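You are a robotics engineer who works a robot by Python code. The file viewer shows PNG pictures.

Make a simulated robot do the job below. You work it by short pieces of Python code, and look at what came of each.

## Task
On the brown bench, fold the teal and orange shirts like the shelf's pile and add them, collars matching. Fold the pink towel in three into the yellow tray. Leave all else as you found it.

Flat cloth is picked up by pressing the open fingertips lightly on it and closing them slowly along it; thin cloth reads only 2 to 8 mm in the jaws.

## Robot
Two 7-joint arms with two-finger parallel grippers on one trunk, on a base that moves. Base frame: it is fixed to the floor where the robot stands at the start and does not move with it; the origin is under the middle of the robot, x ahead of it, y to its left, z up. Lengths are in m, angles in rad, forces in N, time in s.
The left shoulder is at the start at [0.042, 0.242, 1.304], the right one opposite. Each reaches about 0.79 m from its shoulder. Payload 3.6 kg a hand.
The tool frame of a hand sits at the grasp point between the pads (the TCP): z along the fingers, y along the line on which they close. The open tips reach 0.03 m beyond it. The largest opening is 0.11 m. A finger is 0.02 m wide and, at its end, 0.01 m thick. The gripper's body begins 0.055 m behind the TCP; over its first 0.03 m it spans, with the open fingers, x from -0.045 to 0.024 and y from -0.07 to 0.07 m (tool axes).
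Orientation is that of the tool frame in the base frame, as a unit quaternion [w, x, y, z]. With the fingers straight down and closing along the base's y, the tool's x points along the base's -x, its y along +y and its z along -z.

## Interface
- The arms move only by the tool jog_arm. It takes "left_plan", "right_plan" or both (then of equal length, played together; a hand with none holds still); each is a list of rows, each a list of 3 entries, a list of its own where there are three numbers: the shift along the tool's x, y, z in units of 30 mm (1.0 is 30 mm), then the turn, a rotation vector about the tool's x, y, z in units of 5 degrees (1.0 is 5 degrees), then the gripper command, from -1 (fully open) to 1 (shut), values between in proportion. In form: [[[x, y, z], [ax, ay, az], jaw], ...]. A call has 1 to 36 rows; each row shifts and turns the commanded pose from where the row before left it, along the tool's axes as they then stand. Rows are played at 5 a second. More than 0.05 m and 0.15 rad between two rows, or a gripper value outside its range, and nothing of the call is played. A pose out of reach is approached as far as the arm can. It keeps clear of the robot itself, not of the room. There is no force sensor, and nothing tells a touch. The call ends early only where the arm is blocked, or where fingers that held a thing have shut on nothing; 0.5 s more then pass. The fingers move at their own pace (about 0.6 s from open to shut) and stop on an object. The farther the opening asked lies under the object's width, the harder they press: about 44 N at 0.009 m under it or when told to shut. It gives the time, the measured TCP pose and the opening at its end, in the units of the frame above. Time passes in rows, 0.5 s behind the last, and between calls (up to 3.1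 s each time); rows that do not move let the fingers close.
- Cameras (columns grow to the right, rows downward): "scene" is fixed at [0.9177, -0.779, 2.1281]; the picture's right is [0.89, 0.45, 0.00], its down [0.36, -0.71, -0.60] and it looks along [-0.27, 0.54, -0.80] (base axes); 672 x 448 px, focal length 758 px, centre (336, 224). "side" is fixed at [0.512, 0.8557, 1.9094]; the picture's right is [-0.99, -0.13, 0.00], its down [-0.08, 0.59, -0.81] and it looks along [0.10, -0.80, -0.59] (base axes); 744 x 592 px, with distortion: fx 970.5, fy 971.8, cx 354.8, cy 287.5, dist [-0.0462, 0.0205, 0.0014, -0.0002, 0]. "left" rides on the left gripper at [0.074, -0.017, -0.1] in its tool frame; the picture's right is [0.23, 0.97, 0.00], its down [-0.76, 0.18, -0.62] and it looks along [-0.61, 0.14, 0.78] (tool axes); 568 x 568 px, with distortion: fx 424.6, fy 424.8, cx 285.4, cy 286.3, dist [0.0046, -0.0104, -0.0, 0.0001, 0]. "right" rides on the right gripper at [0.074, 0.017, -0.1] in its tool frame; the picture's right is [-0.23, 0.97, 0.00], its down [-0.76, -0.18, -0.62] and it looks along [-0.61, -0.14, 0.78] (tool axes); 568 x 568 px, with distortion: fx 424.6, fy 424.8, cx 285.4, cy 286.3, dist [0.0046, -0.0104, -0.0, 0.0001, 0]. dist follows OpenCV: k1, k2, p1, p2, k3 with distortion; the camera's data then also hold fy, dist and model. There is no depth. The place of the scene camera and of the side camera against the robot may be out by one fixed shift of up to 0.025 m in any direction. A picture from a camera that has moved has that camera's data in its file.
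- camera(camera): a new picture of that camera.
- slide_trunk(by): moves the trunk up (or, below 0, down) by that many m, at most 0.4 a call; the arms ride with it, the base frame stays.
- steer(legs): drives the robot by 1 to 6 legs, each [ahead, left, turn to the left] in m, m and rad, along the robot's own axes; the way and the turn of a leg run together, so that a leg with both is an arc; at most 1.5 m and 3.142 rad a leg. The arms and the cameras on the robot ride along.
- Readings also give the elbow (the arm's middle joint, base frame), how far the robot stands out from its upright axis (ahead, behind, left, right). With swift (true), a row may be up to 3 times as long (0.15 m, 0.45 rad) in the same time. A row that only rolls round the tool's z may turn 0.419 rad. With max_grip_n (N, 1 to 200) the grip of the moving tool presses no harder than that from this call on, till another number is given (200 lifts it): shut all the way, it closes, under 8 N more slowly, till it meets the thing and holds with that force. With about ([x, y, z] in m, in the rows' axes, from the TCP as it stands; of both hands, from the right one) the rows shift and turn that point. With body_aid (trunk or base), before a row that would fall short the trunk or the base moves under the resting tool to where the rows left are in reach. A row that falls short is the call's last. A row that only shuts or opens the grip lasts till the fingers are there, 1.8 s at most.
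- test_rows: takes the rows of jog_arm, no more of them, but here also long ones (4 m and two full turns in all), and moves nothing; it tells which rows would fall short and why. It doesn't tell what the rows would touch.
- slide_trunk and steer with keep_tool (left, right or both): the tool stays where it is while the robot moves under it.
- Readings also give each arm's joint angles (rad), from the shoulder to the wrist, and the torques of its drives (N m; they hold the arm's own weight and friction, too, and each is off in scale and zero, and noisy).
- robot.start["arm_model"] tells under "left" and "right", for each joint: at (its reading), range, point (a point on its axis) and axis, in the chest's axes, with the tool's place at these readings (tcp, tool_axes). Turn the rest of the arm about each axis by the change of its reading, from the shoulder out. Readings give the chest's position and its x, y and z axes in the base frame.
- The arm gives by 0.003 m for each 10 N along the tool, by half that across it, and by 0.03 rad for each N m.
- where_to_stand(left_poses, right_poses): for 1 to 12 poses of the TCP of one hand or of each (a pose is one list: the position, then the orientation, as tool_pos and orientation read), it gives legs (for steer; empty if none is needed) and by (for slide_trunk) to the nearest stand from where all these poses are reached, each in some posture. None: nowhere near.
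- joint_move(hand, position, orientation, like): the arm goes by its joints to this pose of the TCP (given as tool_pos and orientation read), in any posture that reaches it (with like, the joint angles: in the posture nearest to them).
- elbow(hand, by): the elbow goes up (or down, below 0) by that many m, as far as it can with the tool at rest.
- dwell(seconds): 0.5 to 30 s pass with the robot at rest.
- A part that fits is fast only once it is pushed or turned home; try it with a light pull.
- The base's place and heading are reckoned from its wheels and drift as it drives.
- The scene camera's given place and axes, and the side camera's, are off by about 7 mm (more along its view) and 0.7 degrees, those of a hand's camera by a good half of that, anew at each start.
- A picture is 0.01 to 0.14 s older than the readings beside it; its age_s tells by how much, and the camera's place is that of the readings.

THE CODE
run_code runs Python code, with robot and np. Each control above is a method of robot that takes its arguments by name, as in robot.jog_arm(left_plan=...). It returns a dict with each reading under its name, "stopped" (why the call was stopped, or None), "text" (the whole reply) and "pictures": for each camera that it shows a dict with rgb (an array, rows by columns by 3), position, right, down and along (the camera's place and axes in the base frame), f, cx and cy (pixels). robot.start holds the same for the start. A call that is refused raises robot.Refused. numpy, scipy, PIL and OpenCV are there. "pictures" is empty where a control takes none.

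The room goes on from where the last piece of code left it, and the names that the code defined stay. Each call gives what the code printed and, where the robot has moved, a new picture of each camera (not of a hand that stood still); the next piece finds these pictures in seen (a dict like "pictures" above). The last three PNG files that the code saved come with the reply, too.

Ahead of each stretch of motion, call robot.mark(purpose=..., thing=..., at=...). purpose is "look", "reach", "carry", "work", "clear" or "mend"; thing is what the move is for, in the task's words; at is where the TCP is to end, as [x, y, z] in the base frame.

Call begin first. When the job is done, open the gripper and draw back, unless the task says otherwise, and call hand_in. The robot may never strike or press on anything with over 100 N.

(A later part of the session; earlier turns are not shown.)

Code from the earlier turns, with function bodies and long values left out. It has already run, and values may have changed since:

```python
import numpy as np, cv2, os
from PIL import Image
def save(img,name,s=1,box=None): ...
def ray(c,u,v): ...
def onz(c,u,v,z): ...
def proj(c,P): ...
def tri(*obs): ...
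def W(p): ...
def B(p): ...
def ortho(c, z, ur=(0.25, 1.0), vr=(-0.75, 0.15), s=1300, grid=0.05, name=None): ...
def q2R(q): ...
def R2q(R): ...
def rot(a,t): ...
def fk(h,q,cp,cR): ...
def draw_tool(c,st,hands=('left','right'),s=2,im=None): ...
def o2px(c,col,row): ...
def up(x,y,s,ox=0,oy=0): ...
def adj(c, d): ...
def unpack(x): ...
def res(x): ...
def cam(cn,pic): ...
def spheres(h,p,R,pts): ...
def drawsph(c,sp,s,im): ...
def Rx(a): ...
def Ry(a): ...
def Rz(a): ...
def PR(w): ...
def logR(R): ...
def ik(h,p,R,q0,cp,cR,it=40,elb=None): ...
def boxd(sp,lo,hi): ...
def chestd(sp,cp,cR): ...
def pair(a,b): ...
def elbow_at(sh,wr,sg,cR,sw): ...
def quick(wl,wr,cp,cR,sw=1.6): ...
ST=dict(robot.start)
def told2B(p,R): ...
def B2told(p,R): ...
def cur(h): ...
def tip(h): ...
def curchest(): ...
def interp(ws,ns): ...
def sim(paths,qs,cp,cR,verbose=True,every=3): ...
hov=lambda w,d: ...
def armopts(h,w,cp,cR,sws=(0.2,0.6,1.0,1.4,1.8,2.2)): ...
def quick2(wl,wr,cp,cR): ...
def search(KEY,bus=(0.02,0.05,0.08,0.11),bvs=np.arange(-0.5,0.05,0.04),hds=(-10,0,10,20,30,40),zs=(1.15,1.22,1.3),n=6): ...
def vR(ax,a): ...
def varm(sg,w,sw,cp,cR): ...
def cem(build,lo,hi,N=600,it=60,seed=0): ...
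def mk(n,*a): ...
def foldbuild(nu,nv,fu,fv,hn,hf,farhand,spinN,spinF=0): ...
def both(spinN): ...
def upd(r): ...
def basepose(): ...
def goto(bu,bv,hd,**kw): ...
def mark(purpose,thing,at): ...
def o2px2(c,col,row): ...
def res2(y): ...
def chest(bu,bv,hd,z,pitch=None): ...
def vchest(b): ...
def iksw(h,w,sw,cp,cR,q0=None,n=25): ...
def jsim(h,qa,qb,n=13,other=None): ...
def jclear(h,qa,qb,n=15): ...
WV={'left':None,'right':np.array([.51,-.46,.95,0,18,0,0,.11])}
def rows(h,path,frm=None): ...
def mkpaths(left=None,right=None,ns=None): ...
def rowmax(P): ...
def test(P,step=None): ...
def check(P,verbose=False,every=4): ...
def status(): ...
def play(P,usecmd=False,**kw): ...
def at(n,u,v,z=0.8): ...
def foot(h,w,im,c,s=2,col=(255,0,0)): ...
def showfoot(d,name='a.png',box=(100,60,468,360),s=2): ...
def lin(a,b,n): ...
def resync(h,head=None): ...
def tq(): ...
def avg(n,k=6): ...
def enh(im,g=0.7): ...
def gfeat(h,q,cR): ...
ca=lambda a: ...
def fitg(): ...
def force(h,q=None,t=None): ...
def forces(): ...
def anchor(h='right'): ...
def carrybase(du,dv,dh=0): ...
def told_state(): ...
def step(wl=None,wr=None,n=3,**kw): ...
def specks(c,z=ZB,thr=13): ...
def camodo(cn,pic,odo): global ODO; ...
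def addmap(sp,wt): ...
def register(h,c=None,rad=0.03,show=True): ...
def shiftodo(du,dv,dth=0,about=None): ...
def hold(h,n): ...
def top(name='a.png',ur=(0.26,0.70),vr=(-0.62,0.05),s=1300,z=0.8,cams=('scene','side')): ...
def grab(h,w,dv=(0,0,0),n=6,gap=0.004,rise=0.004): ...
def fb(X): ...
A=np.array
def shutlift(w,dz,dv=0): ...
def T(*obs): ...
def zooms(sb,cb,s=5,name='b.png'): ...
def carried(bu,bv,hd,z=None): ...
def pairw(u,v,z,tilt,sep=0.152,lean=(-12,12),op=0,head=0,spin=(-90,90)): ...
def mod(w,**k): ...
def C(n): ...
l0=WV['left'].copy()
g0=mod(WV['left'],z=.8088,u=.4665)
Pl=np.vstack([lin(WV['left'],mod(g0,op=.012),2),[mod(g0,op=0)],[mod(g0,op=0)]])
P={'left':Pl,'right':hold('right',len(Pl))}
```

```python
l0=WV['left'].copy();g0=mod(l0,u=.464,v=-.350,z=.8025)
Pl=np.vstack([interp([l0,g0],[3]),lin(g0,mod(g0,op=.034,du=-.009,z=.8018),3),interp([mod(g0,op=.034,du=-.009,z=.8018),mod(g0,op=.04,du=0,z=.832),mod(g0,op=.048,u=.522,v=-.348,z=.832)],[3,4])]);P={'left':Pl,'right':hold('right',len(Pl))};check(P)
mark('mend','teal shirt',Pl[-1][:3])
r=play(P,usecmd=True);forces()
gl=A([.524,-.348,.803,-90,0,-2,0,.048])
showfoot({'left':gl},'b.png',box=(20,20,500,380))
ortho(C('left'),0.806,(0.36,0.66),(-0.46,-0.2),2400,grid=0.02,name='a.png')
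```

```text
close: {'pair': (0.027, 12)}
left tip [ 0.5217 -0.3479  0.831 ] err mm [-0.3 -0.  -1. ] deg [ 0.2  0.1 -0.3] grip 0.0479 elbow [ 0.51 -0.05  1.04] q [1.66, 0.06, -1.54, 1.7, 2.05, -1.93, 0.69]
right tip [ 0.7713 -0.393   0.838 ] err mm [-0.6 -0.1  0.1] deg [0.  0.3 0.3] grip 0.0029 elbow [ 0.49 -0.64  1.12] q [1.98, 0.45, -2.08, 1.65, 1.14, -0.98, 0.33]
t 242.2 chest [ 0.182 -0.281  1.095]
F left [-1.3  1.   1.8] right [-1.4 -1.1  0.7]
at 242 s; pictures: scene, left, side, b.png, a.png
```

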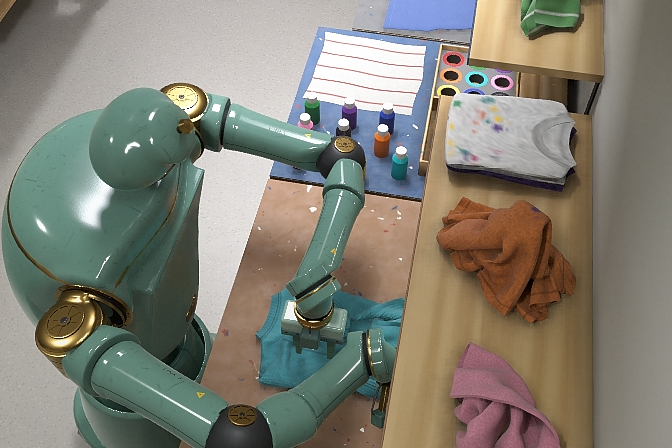

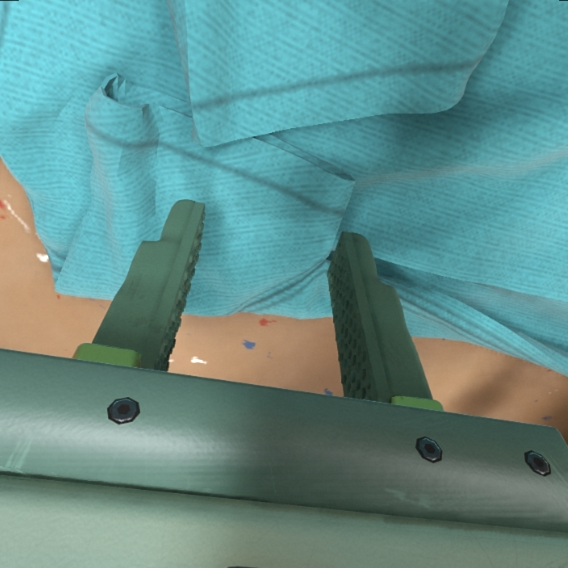

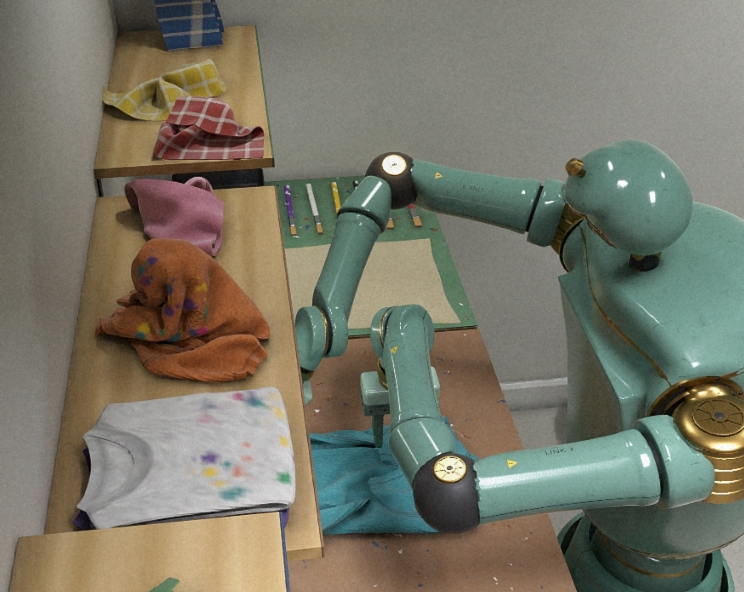

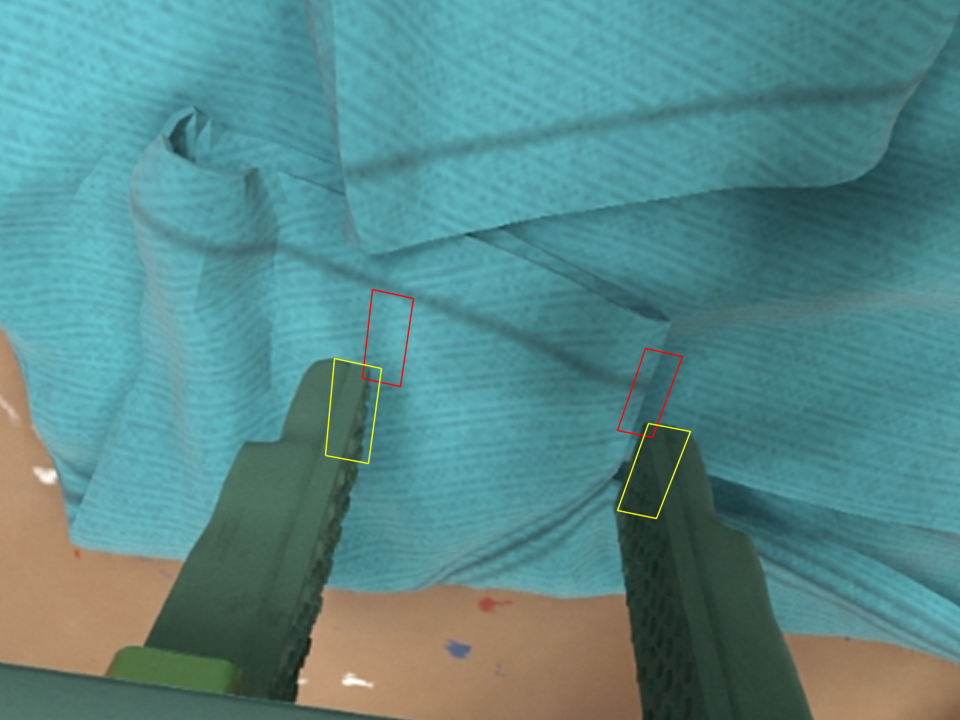

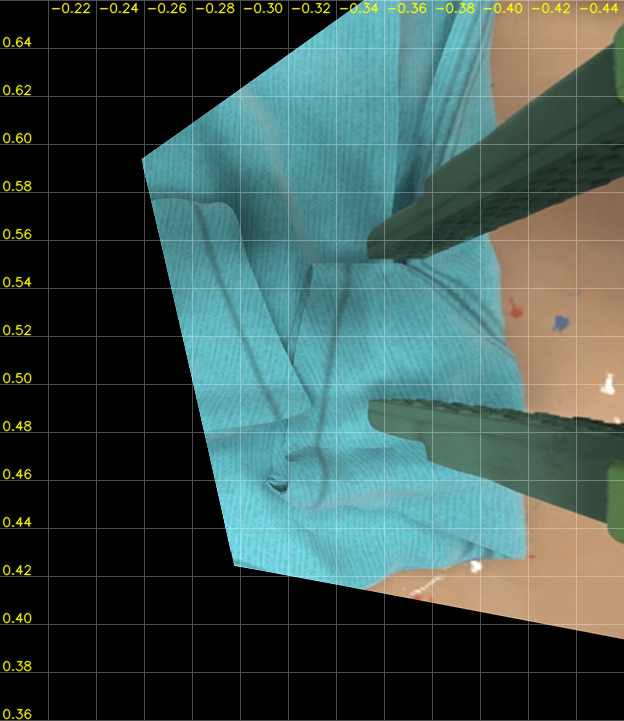

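```python
def lefty(Pl,**kw):
    P={'left':np.array(Pl),'right':hold('right',len(Pl))};return play(P,usecmd=True,**kw)
def righty(Pr,**kw):
    P={'right':np.array(Pr),'left':hold('left',len(Pr))};return play(P,usecmd=True,**kw)
gl=A([.519,-.347,.8028,-90,0,-2,0,.048])
Pl=np.vstack([interp([WV['left'],gl],[3]),lin(gl,mod(gl,op=.012,du=-.003,dz=.0006),6),[mod(gl,op=0,du=-.003,dz=.0006)]*2])
mark('mend','teal shirt',Pl[-1][:3])
r=lefty(Pl)
if 0.001<ST['left_grip_width']<0.006:
    r=lefty(interp([WV['left'],mod(WV['left'],dz=.028,dv=.008,du=-.003)],[3]));forces()
save(enh(avg('left',5),0.9)[0:400,0:568],'b.png',2)
```

```text
left tip [ 0.5156 -0.3478  0.803 ] err mm [-0.5 -0.9 -0.4] deg [ 0.2 -0.1 -0.1] grip 0.0047 elbow [ 0.51 -0.05  1.02] q [1.6, 0.07, -1.55, 1.71, 1.96, -1.91, 0.7]
right tip [ 0.771 -0.393  0.838] err mm [-0.8 -0.1  0.1] deg [0.  0.3 0.3] grip 0.0029 elbow [ 0.49 -0.64  1.12] q [1.98, 0.46, -2.08, 1.66, 1.15, -0.99, 0.33]
t 247.9 chest [ 0.182 -0.281  1.093]
left tip [ 0.5131 -0.3394  0.8308] err mm [ 0.1 -0.5 -0.6] deg [ 0.1 -0.   0. ] grip 0.0047 elbow [ 0.51 -0.04  1.04] q [1.66, 0.09, -1.54, 1.76, 2.05, -1.93, 0.73]
right tip [ 0.7711 -0.3931  0.838 ] err mm [-0.8 -0.1  0.1] deg [-0.   0.2  0.2] grip 0.0029 elbow [ 0.49 -0.64  1.12] q [1.98, 0.46, -2.08, 1.66, 1.15, -0.99, 0.33]
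t 248.9 chest [ 0.182 -0.281  1.093]
F left [ 0.1 -0.7  1.2] right [-1.4 -0.7 -0. ]
at 249 s; pictures: scene, left, side, b.png
```

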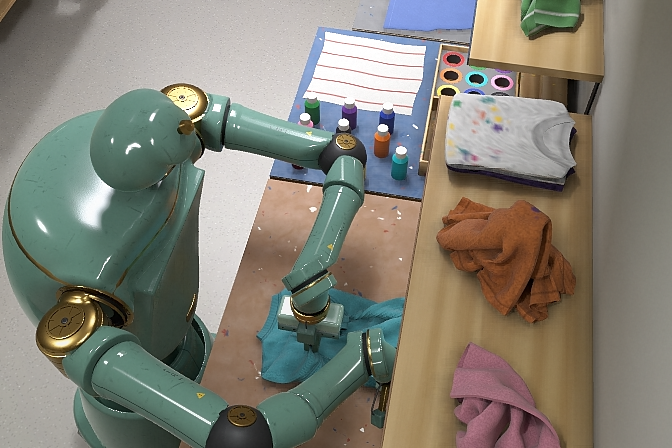

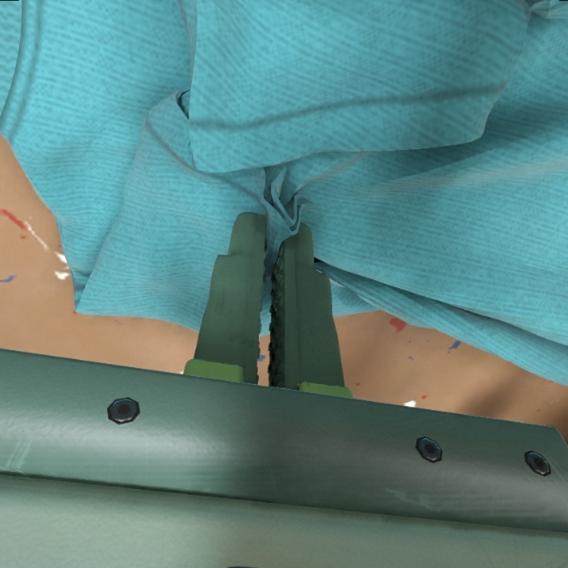

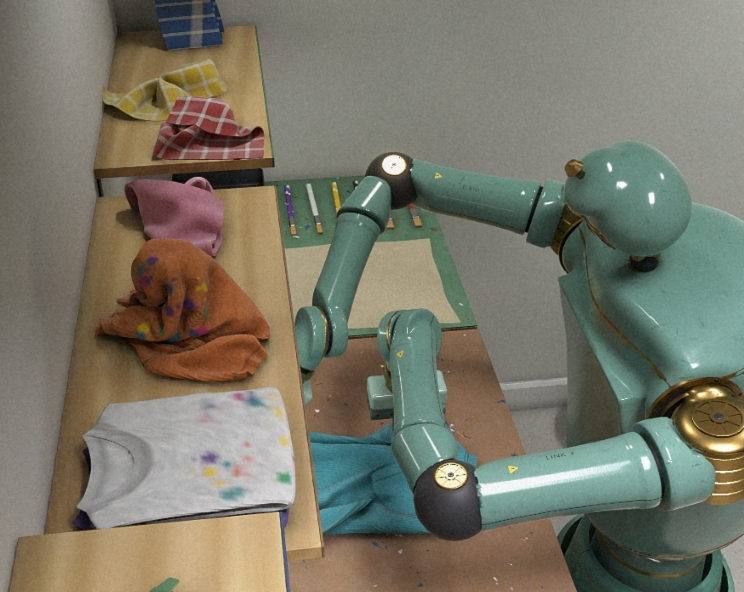

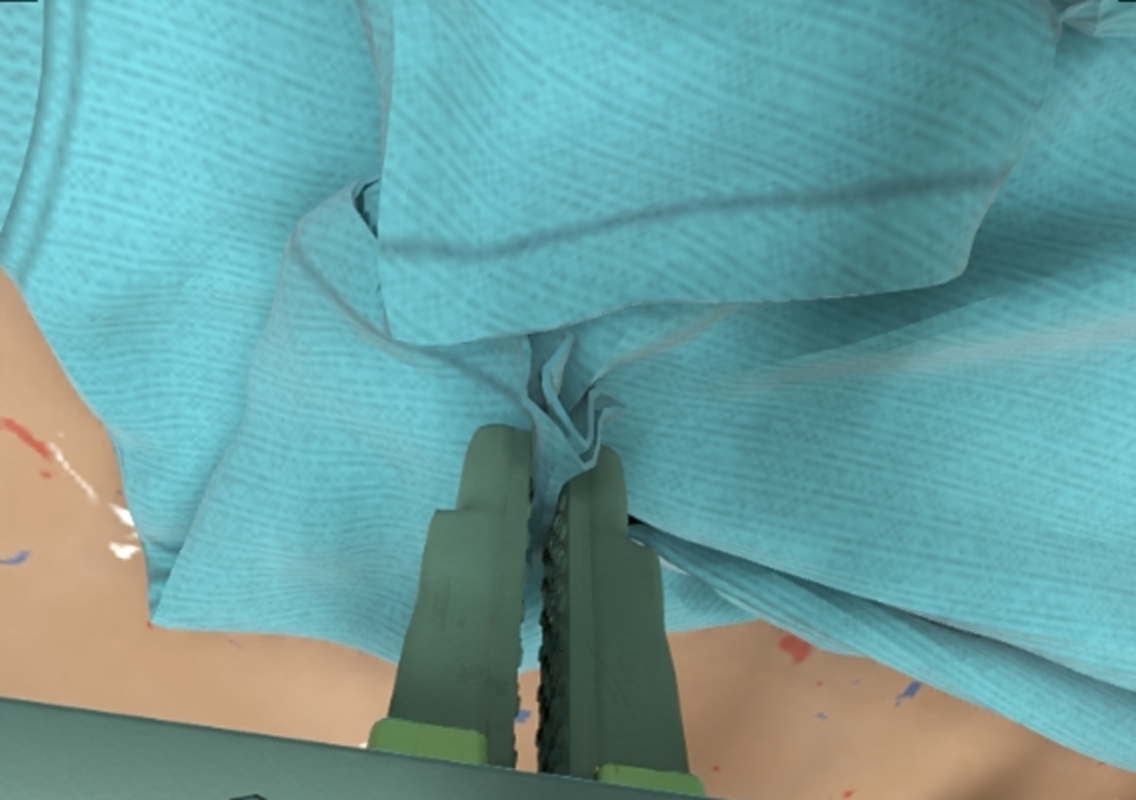

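```python
l0=WV['left'].copy();g0=mod(l0,u=.517,v=-.349,z=.8035)
e=mod(g0,op=.046,du=.002,z=.8028)
Pl=np.vstack([interp([l0,g0],[3]),lin(g0,e,4),interp([e,mod(e,op=.046,z=.830,du=-.005),mod(e,op=.03,u=.459,v=-.335,z=.830)],[3,4])])
P={'left':Pl,'right':hold('right',len(Pl))};check(P)
mark('mend','teal shirt',Pl[-1][:3])
r=lefty(Pl);forces()
gl=A([.459,-.335,.806,-90,0,-2,0,.03])
showfoot({'left':gl},'b.png',box=(20,20,500,380))
ortho(C('left'),0.806,(0.36,0.66),(-0.46,-0.2),2400,grid=0.02,name='a.png')
```

```text
close: {'pair': (0.032, 9)}
left tip [ 0.4586 -0.3349  0.8287] err mm [-0.4  0.2 -1.3] deg [-0.1 -0.1  0. ] grip 0.0306 elbow [ 0.51 -0.04  1.05] q [1.67, 0.09, -1.59, 1.95, 2.03, -1.9, 0.9]
right tip [ 0.7713 -0.3931  0.838 ] err mm [-0.6 -0.2  0.1] deg [-0.   0.2  0.2] grip 0.0029 elbow [ 0.49 -0.64  1.12] q [1.98, 0.45, -2.08, 1.65, 1.14, -0.98, 0.33]
t 252.4 chest [ 0.182 -0.281  1.095]
F left [-0.8 -0.1  0.2] right [-0.4 -0.8 -0.1]
at 252 s; pictures: scene, left, side, b.png, a.png
```

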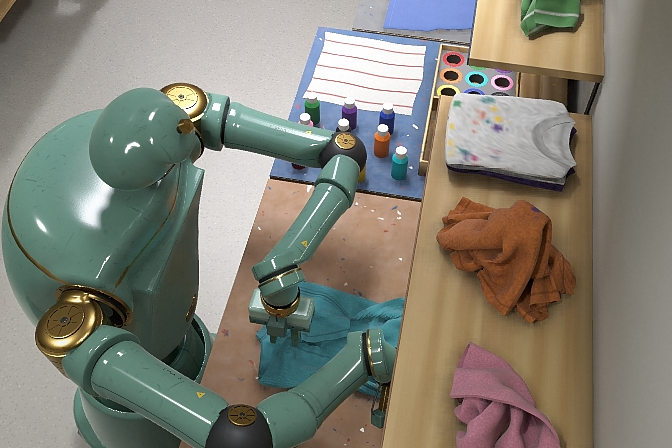

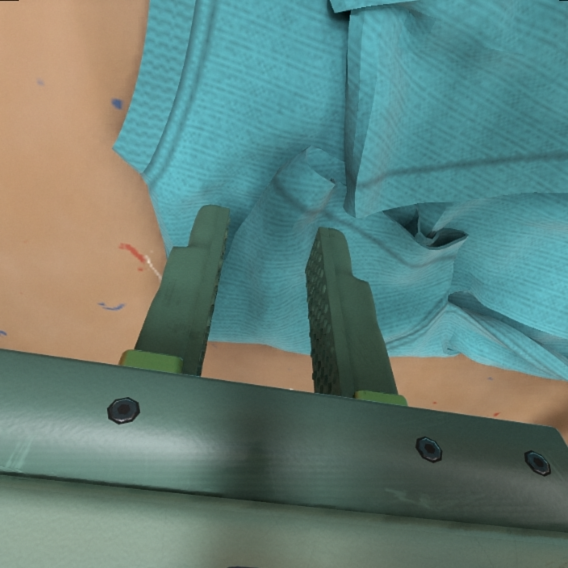

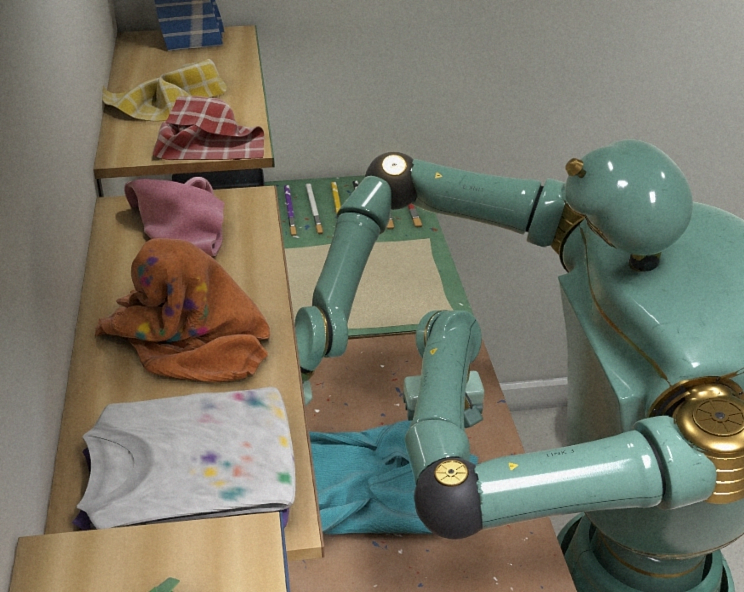

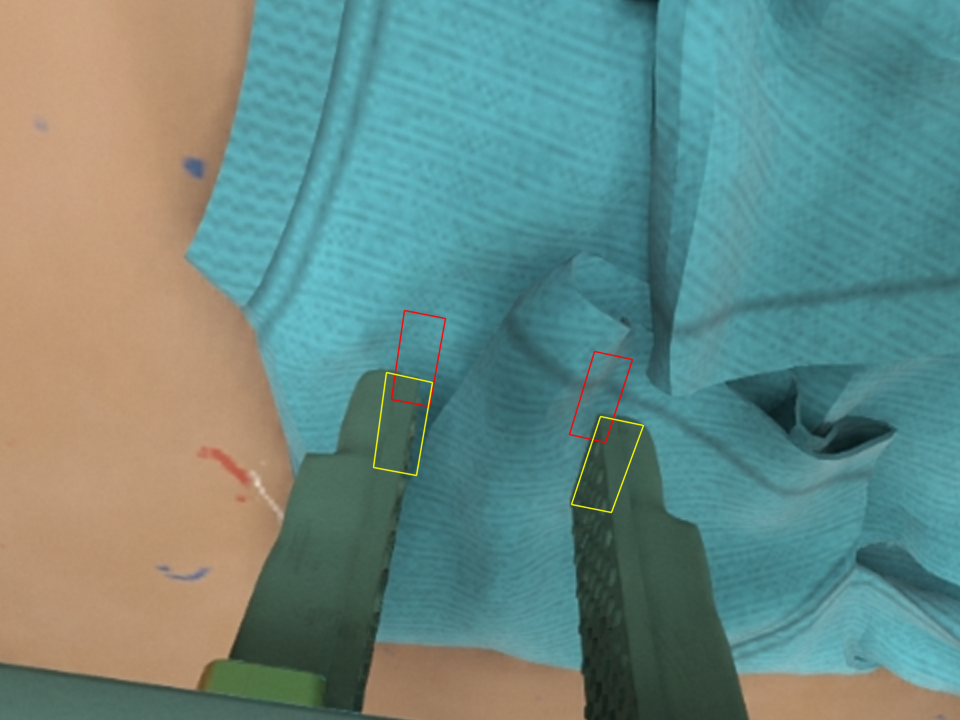

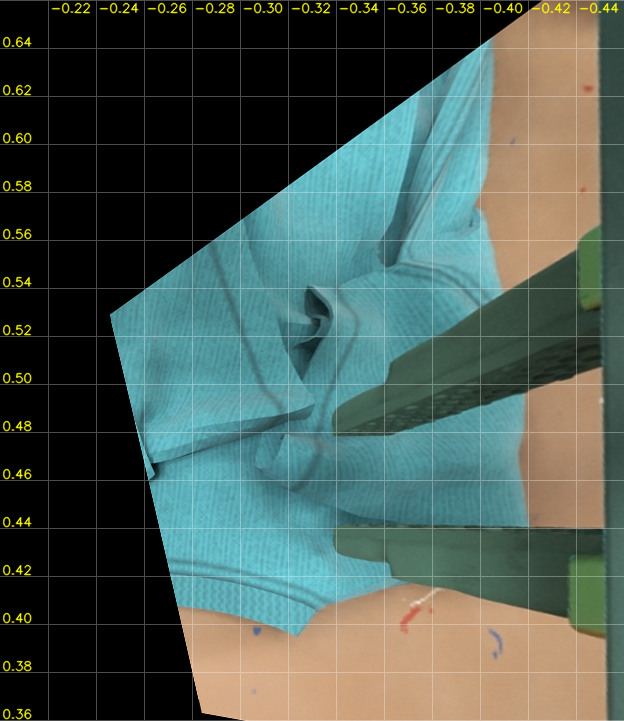

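```python
gl=A([.4645,-.329,.8052,-90,0,-2,0,.033])
e=mod(gl,op=.012,du=.008,dz=.0004)
Pl=np.vstack([interp([WV['left'],gl],[3]),lin(gl,e,4),[mod(e,op=0)]*2])
mark('mend','teal shirt',Pl[-1][:3])
r=lefty(Pl)
if 0.001<ST['left_grip_width']<0.006:
    r=lefty(interp([WV['left'],mod(WV['left'],dz=.026,dv=.006,du=-.008)],[3]));forces()
save(enh(avg('left',5),0.9)[0:400,0:568],'b.png',2)
```

```text
left tip [ 0.4721 -0.329   0.8049] err mm [-0.3 -0.  -0.7] deg [-0.   0.2 -0.1] grip 0.0032 elbow [ 0.51 -0.03  1.02] q [1.61, 0.12, -1.59, 1.91, 1.97, -1.9, 0.84]
right tip [ 0.7713 -0.393   0.8379] err mm [-0.6 -0.1 -0. ] deg [0.  0.3 0.3] grip 0.0029 elbow [ 0.49 -0.64  1.12] q [1.98, 0.46, -2.08, 1.65, 1.15, -0.99, 0.33]
t 256.2 chest [ 0.183 -0.281  1.093]
left tip [ 0.4634 -0.323   0.8304] err mm [-1.   0.  -1.2] deg [-0.   0.2 -0.1] grip 0.0032 elbow [ 0.51 -0.03  1.05] q [1.68, 0.13, -1.58, 1.97, 2.04, -1.9, 0.88]
right tip [ 0.7713 -0.3931  0.8379] err mm [-0.6 -0.2 -0. ] deg [-0.   0.2  0.2] grip 0.0029 elbow [ 0.49 -0.64  1.12] q [1.98, 0.46, -2.08, 1.65, 1.15, -0.99, 0.33]
t 257.3 chest [ 0.183 -0.281  1.093]
F left [-0.7  1.1  1.7] right [-0.9 -0.9  0.4]
at 257 s; pictures: scene, left, side, b.png
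```

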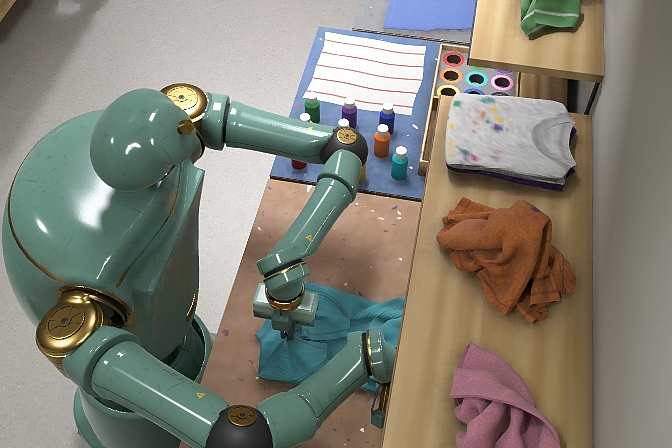

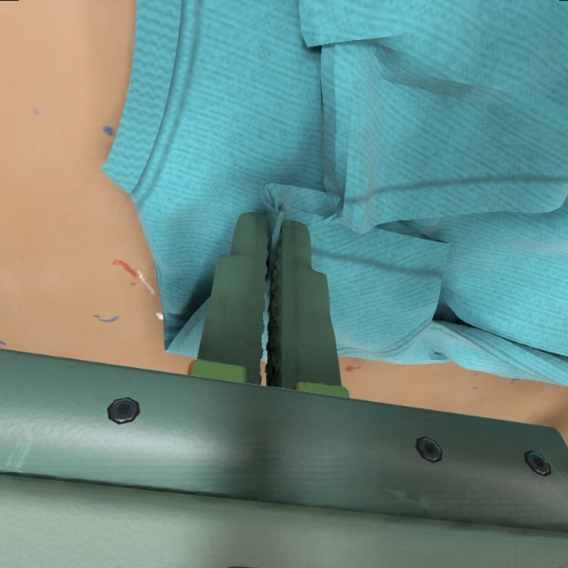

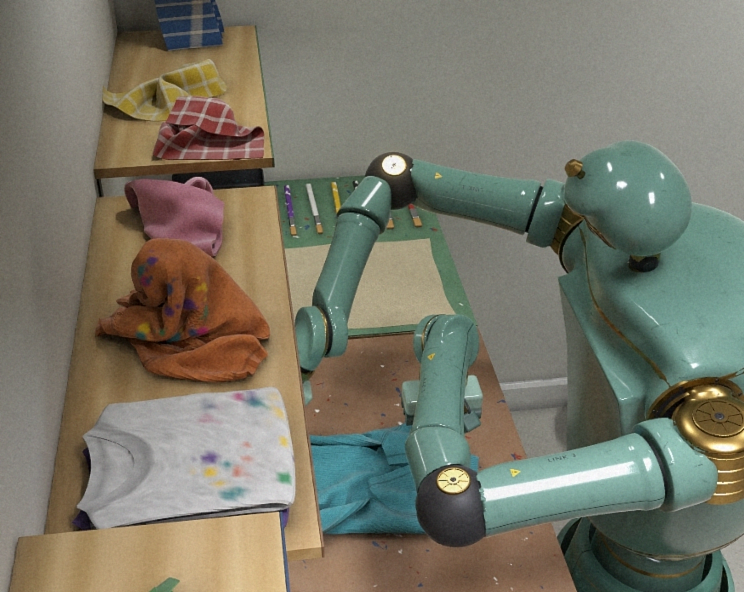

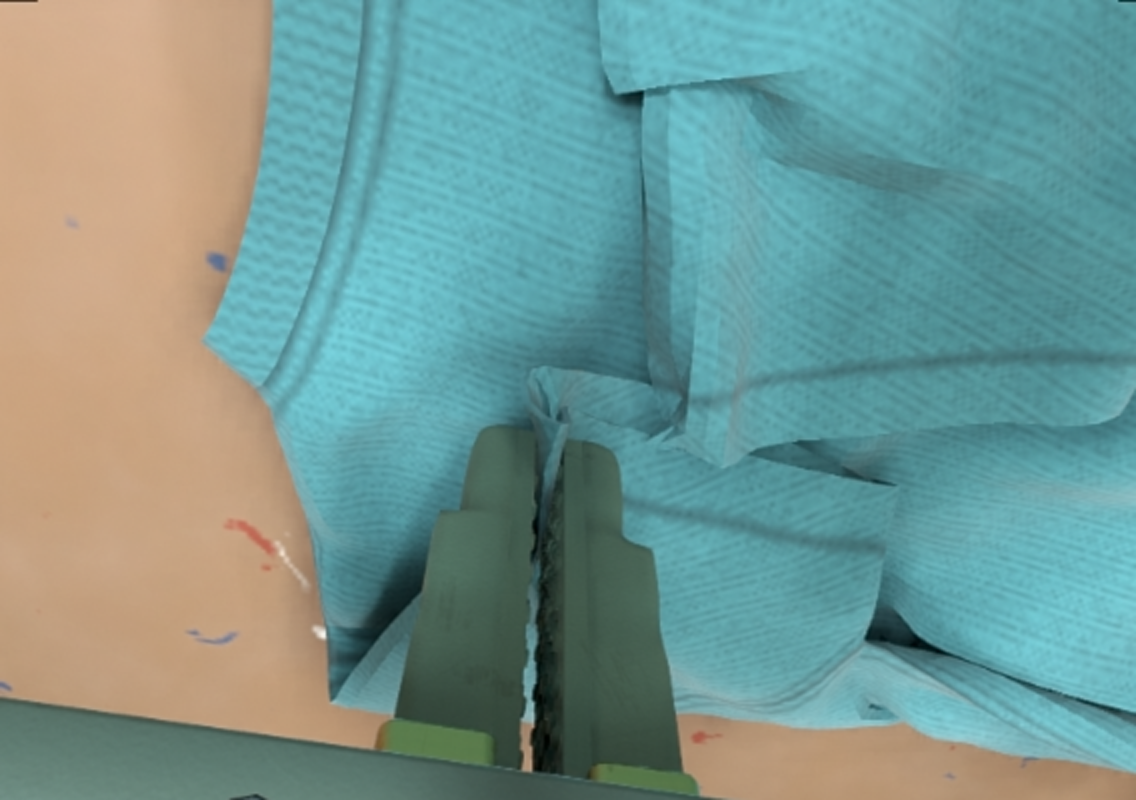

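```python
l0,r0=WV['left'].copy(),WV['right'].copy()
Lw=[mod(l0,u=.456,v=-.322,z=.872),mod(l0,u=.456,v=-.275,z=.875),mod(l0,u=.458,v=-.208,z=.824)]
Rw=[mod(r0,u=.772,v=-.385,z=.862,tilt=43),mod(r0,u=.776,v=-.35,z=.866,tilt=43),mod(r0,u=.784,v=-.302,z=.838,tilt=40)]
P=mkpaths(Lw,Rw,[4,3,5]);print(rowmax(P));check(P,True,4)
```

```text
{'left': (np.float64(0.022), np.float64(0.004)), 'right': (np.float64(0.015), np.float64(0.015))}
0  l q[ 1.7  0.1 -1.6  2.   2.1 -1.9  0.9] e0.000 el[ 0.52 -0.03  1.05] d0.38 r q[ 2.   0.5 -2.1  1.7  1.1 -1.   0.3] e0.000 el[ 0.49 -0.64  1.12] d0.45
4  l q[ 1.8  0.2 -1.5  2.   2.2 -1.9  0.9] e0.000 el[ 0.52 -0.02  1.08] d0.37 r q[ 2.   0.4 -2.1  1.7  1.2 -1.   0.4] e0.000 el[ 0.49 -0.63  1.13] d0.45
8  l q[ 1.7  0.4 -1.5  2.2  2.1 -1.9  0.9] e0.000 el[0.5  0.05 1.07] d0.32 r q[ 2.   0.3 -2.   1.5  1.2 -1.1  0.4] e0.000 el[ 0.5  -0.58  1.13] d0.47
11  l q[ 1.6  0.5 -1.6  2.3  2.  -1.9  0.8] e0.000 el[0.49 0.09 1.04] d0.30 r q[ 1.9  0.2 -2.   1.4  1.3 -1.   0.3] e0.000 el[ 0.51 -0.56  1.11] d0.49
close: {'pair': (0.074, 3), ('right', 'shelf'): (0.041, 7)}
at 257 s; pictures: none, as the robot has not moved
```

```python
mark('work','teal shirt',Lw[-1][:3])
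r=play(P,usecmd=True);forces()
top('a.png',(0.34,0.68),(-0.45,-0.12),1800,0.805)
```

```text
left tip [ 0.4575 -0.2084  0.8227] err mm [-0.5 -0.4 -1.3] deg [ 0.1  0.1 -0.3] grip 0.0032 elbow [0.48 0.09 1.03] q [1.62, 0.52, -1.55, 2.28, 2.01, -1.93, 0.82]
right tip [ 0.7835 -0.3017  0.8379] err mm [-0.6  0.2 -0.2] deg [ 0.  -0.1  0.1] grip 0.0029 elbow [ 0.51 -0.56  1.11] q [1.94, 0.19, -2.03, 1.43, 1.27, -1.04, 0.34]
t 260.2 chest [ 0.183 -0.281  1.093]
F left [-0.2  0.4  4.3] right [-2.2 -0.8 -0.4]
at 260 s; pictures: scene, right, left, side, a.png
```

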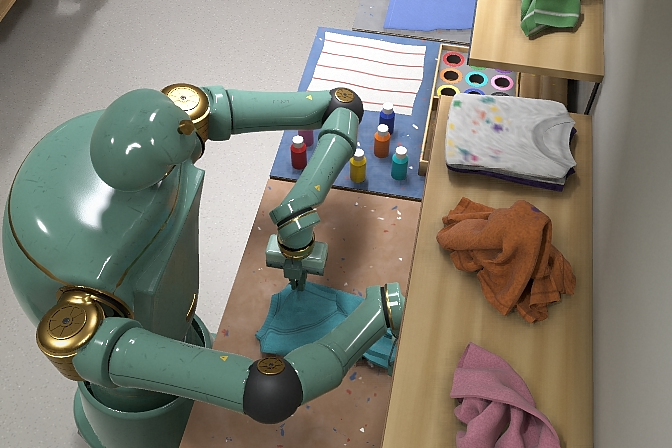

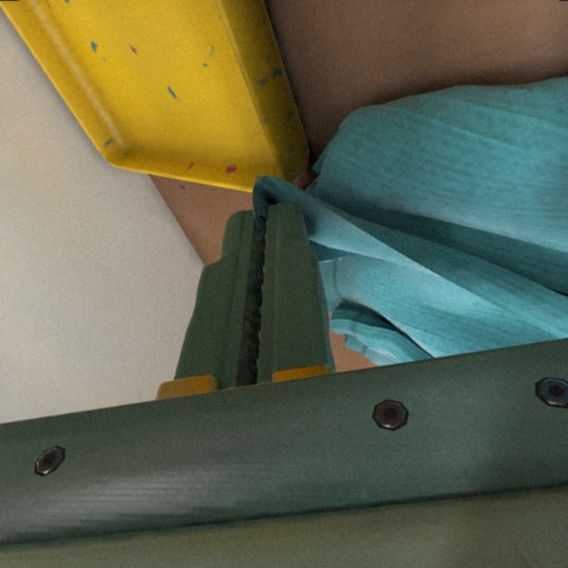

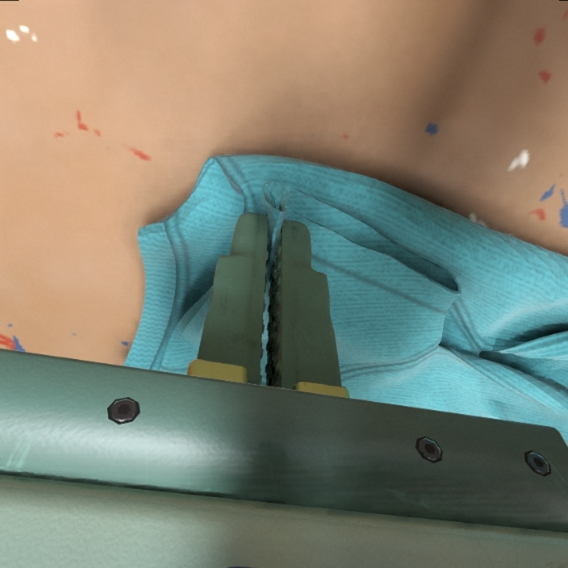

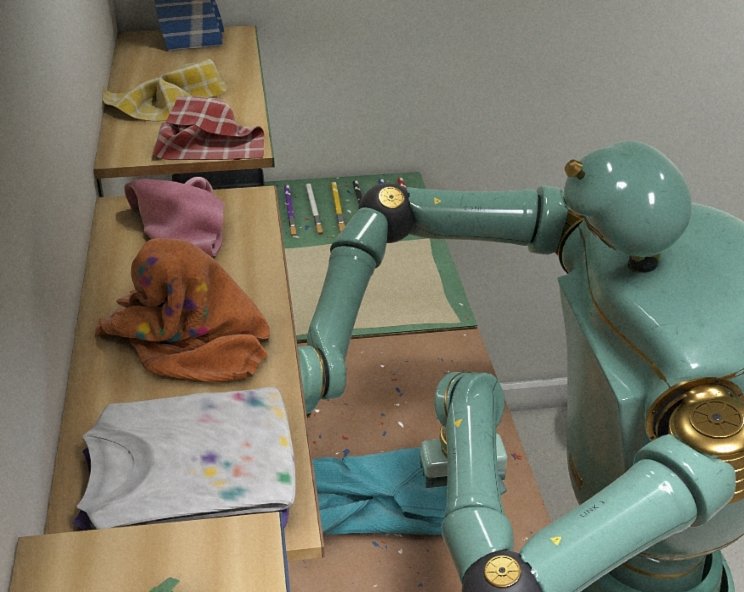

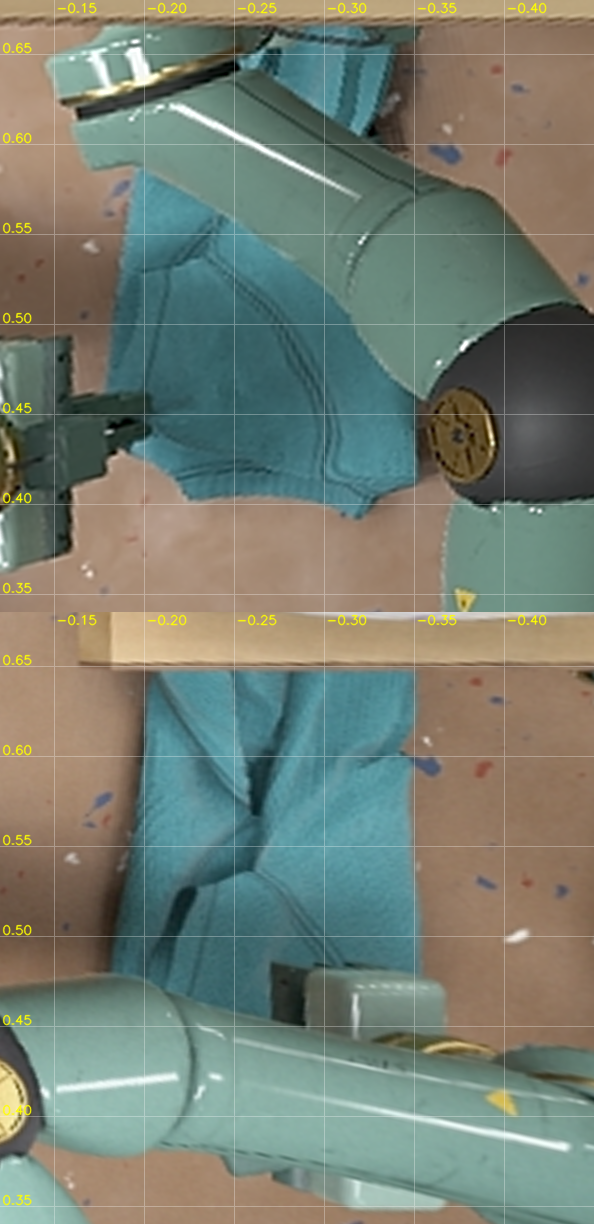

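```python
l0,r0=WV['left'].copy(),WV['right'].copy()
Lw=[mod(l0,dv=-.006,z=.817),mod(l0,dv=-.007,z=.818,op=.026),mod(l0,dv=-.005,z=.835,op=.03),mod(l0,du=-.01,z=.858,op=.034),A([.44,-.196,.862,-90,-2,-6,0,.038]),A([.432,-.196,.855,-90,-4,-6,0,.04])]
Rw=[mod(r0,du=.006,z=.836,tilt=34,dv=-.003),mod(r0,du=.014,z=.839,tilt=30,op=.028,dv=-.003),mod(r0,du=.032,z=.845,tilt=34,op=.032,dv=-.003),mod(r0,du=.012,z=.876,tilt=46,op=.035,dv=-.01),A([.64,-.335,.89,90,28,10,0,.038]),A([.42,-.338,.855,90,-4,8,0,.04])]
ns=[2,2,2,3,6,8]
P=mkpaths(Lw,Rw,ns);print(rowmax(P));check(P,True,4)
```

```text
{'left': (np.float64(0.01), np.float64(0.018)), 'right': (np.float64(0.034), np.float64(0.093))}
0  l q[ 1.6  0.5 -1.6  2.3  2.  -1.9  0.8] e0.000 el[0.49 0.08 1.03] d0.31 r q[ 1.9  0.2 -2.   1.4  1.4 -1.   0.3] e0.000 el[ 0.51 -0.56  1.11] d0.50
4  l q[ 1.6  0.5 -1.6  2.3  2.  -1.9  0.8] e0.000 el[0.49 0.08 1.04] d0.31 r q[ 1.9  0.1 -2.   1.2  1.6 -1.  -0.1] e0.000 el[ 0.51 -0.54  1.11] d0.53
8  l q[ 1.7  0.5 -1.5  2.3  2.1 -1.9  0.9] e0.000 el[0.49 0.09 1.06] d0.29 r q[ 2.   0.2 -2.1  1.5  1.2 -1.   0.4] e0.000 el[ 0.51 -0.57  1.14] d0.48
12  l q[ 1.7  0.6 -1.5  2.4  2.1 -1.9  0.8] e0.000 el[0.48 0.11 1.06] d0.28 r q[ 2.2  0.4 -2.1  1.9  1.4 -1.1  0.5] e0.000 el[ 0.49 -0.61  1.18] d0.41
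16  l q[ 1.7  0.6 -1.5  2.4  2.1 -1.9  0.8] e0.000 el[0.47 0.11 1.05] d0.28 r q[ 2.3  0.4 -2.   2.1  1.7 -1.2  0.5] e0.000 el[ 0.47 -0.64  1.2 ] d0.34
20  l q[ 1.7  0.6 -1.5  2.4  2.1 -1.9  0.8] e0.000 el[0.47 0.11 1.05] d0.28 r q[ 2.2  0.4 -2.   2.3  2.  -1.1  0.5] e0.000 el[ 0.47 -0.63  1.2 ] d0.29
22  l q[ 1.7  0.6 -1.5  2.4  2.1 -1.9  0.8] e0.000 el[0.47 0.11 1.05] d0.28 r q[ 2.2  0.4 -2.   2.4  2.  -1.1  0.5] e0.000 el[ 0.47 -0.63  1.2 ] d0.28
close: {('right', 'shelf'): (0.012, 4), 'pair': (0.053, 21), ('right', 'chest'): (0.046, 22)}
at 260 s; pictures: none, as the robot has not moved
```

```python
Rw=[mod(r0,du=.006,z=.836,tilt=39,dv=-.003),mod(r0,du=.016,z=.840,tilt=38,op=.028,dv=-.003),mod(r0,du=.034,z=.845,tilt=41,op=.032,dv=-.003),mod(r0,du=.012,z=.876,tilt=48,op=.035,dv=-.01),A([.64,-.335,.89,90,28,10,0,.038]),A([.42,-.338,.855,90,-4,8,0,.04])]
P=mkpaths(Lw,Rw,ns);print(rowmax(P));check(P)
mark('clear','teal shirt',Rw[3][:3])
r=play({h:P[h][:15] for h in P},usecmd=True)
cmid=C('right')
mark('reach','teal shirt',Rw[-1][:3])
r=play({h:P[h][15:] for h in P},usecmd=True);forces()
ims=[ortho(cmid,0.806,(0.36,0.86),(-0.42,-0.12),1600),ortho(C('right'),0.806,(0.36,0.86),(-0.42,-0.12),1600),ortho(C('left'),0.806,(0.36,0.86),(-0.42,-0.12),1600)]
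Image.fromarray(np.hstack(ims)).save('a.png');save(cmid['rgb'],'b.png',1.5)
```

```text
{'left': (np.float64(0.01), np.float64(0.018)), 'right': (np.float64(0.034), np.float64(0.093))}
close: {('right', 'shelf'): (0.03, 4), 'pair': (0.053, 21), ('right', 'chest'): (0.046, 22)}
left tip [ 0.439  -0.1961  0.8604] err mm [-1.  -0.2 -1.6] deg [0.2 0.1 0.1] grip 0.0374 elbow [0.47 0.11 1.06] q [1.69, 0.61, -1.48, 2.38, 2.12, -1.88, 0.8]
right tip [ 0.6396 -0.3349  0.8909] err mm [-0.5  0.1  0.8] deg [-0.1 -0.4  0.1] grip 0.0382 elbow [ 0.48 -0.63  1.18] q [2.19, 0.43, -2.01, 2.02, 1.54, -1.21, 0.52]
t 263.6 chest [ 0.182 -0.281  1.094]
left tip [ 0.4312 -0.1962  0.8543] err mm [-0.9 -0.2 -0.7] deg [-0.1 -0.1 -0.2] grip 0.0407 elbow [0.47 0.11 1.05] q [1.66, 0.62, -1.49, 2.38, 2.12, -1.87, 0.78]
right tip [ 0.4196 -0.3379  0.8556] err mm [-0.3  0.2  0.6] deg [-0.   0.1  0.2] grip 0.0382 elbow [ 0.47 -0.63  1.19] q [2.2, 0.42, -2.0, 2.36, 2.0, -1.16, 0.55]
t 265.6 chest [ 0.182 -0.281  1.095]
F left [-0.9  0.7  2.6] right [ 0.7 -0.4 -1.2]
at 266 s; pictures: scene, right, left, side, a.png, b.png
```

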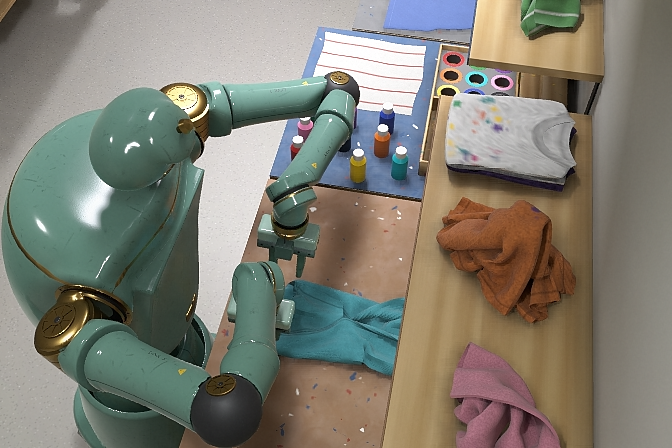

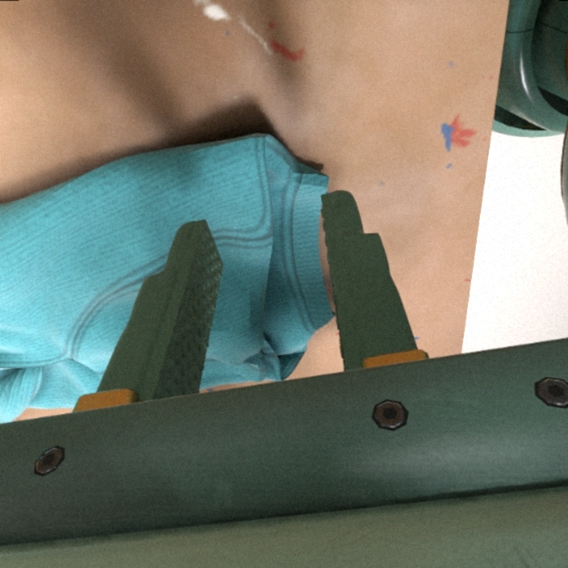

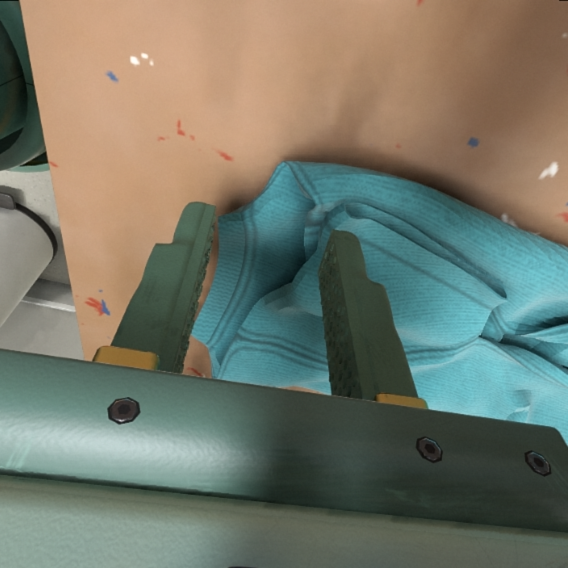

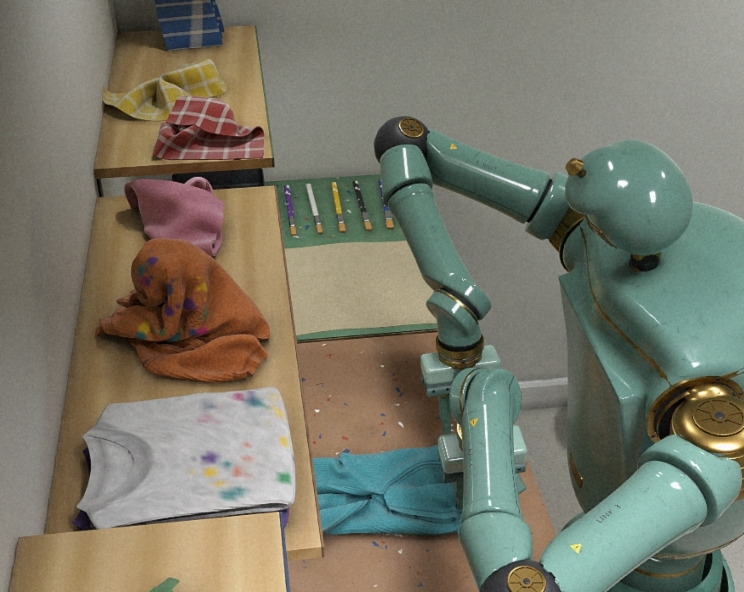

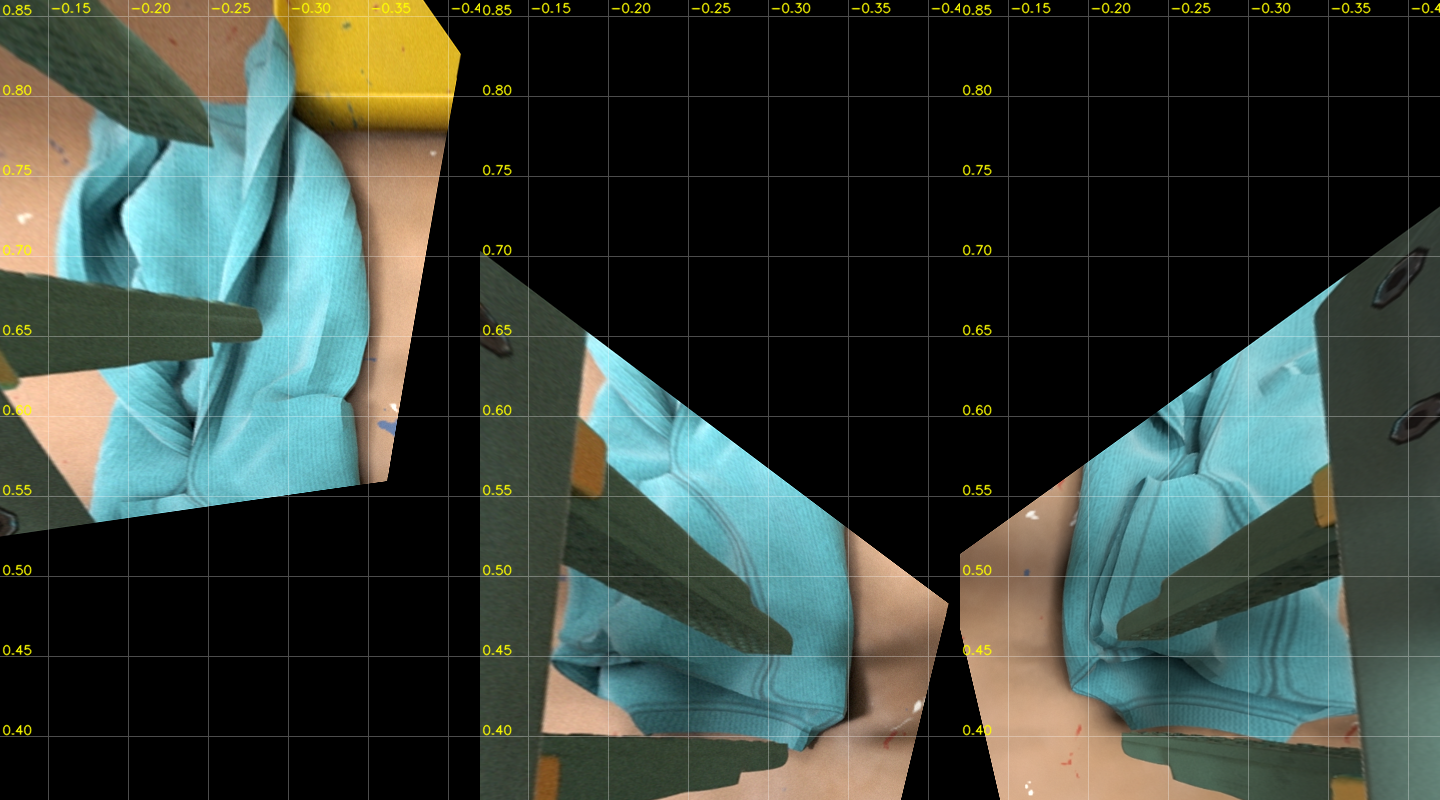

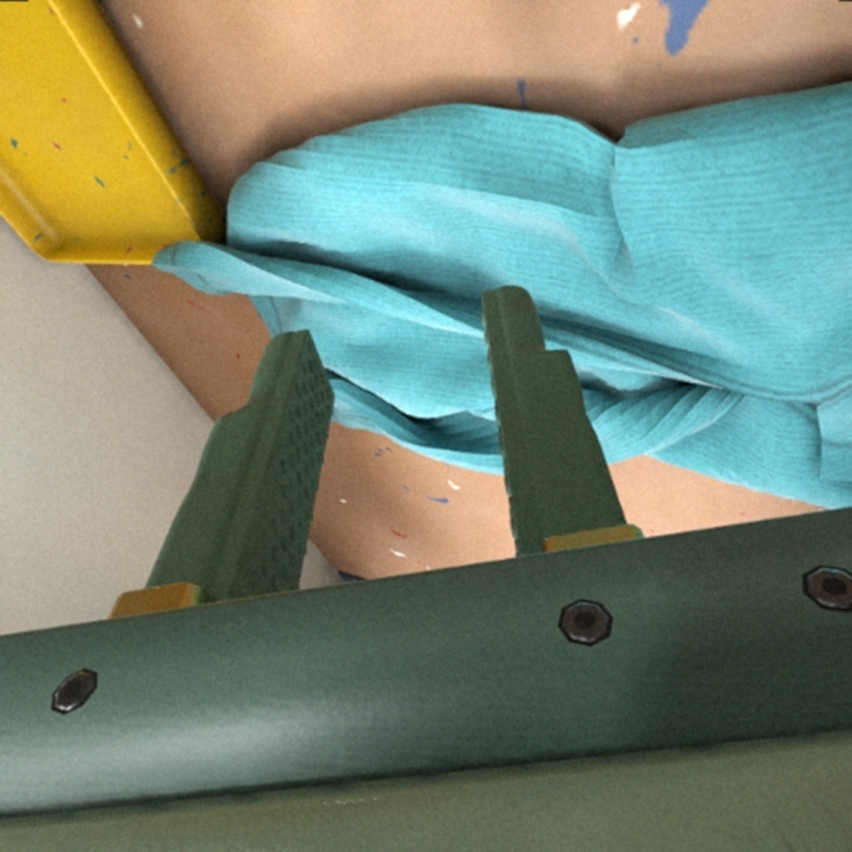

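```python
cs,cc=C('side'),C('scene')
save(enh(avg('side',5),0.8)[430:560,300:480],'b.png',6)
Lw=[A([.55,-.16,.885,-55,14,-4,0,.036]),A([.67,-.125,.885,-15,33,-2,0,.034]),A([.745,-.115,.865,0,37,0,0,.032])]
Rw=[A([.55,-.335,.885,55,14,6,0,.036]),A([.68,-.315,.885,15,35,4,0,.034]),A([.785,-.29,.858,0,39,2,0,.032])]
P=mkpaths(Lw,Rw,[7,7,4]);print(rowmax(P));check(P,True,3)
```

```text
{'left': (np.float64(0.025), np.float64(0.129)), 'right': (np.float64(0.037), np.float64(0.129))}
0  l q[ 1.7  0.6 -1.5  2.4  2.1 -1.9  0.8] e0.000 el[0.47 0.12 1.05] d0.28 r q[ 2.2  0.4 -2.   2.4  2.  -1.2  0.6] e0.000 el[ 0.47 -0.63  1.19] d0.29
3  l q[ 1.7  0.7 -1.5  2.3  2.1 -1.9  1. ] e0.000 el[0.47 0.13 1.08] d0.29 r q[ 2.3  0.4 -2.   2.3  2.  -1.2  0.8] e0.000 el[ 0.47 -0.63  1.21] d0.31
6  l q[ 1.8  0.7 -1.5  2.2  1.9 -1.9  1.2] e0.000 el[0.46 0.14 1.08] d0.31 r q[ 2.3  0.4 -2.1  2.1  1.9 -1.1  1.1] e0.000 el[ 0.46 -0.61  1.23] d0.34
9  l q[ 1.8  0.8 -1.5  2.2  1.7 -1.8  1.4] e0.000 el[0.45 0.15 1.08] d0.33 r q[ 2.3  0.3 -2.2  2.1  1.7 -1.1  1.5] e0.000 el[ 0.47 -0.59  1.23] d0.36
12  l q[ 1.7  0.8 -1.5  2.1  1.5 -1.8  1.6] e0.000 el[0.45 0.15 1.06] d0.35 r q[ 2.3  0.2 -2.2  1.9  1.5 -1.1  1.8] e0.000 el[ 0.48 -0.57  1.22] d0.39
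15  l q[ 1.6  0.7 -1.5  1.9  1.3 -1.6  1.6] e0.000 el[0.46 0.14 1.05] d0.39 r q[ 2.2  0.1 -2.2  1.6  1.5 -1.1  1.9] e0.000 el[ 0.5  -0.54  1.18] d0.47
17  l q[ 1.6  0.7 -1.5  1.8  1.3 -1.6  1.7] e0.000 el[0.46 0.13 1.04] d0.42 r q[ 2.1  0.  -2.2  1.3  1.5 -1.   1.8] e0.000 el[ 0.51 -0.52  1.15] d0.51
close: {('right', 'chest'): (0.05, 0), 'pair': (0.037, 17), ('right', 'shelf'): (0.025, 17), ('left', 'shelf'): (0.039, 17)}
at 266 s; pictures: b.png
```

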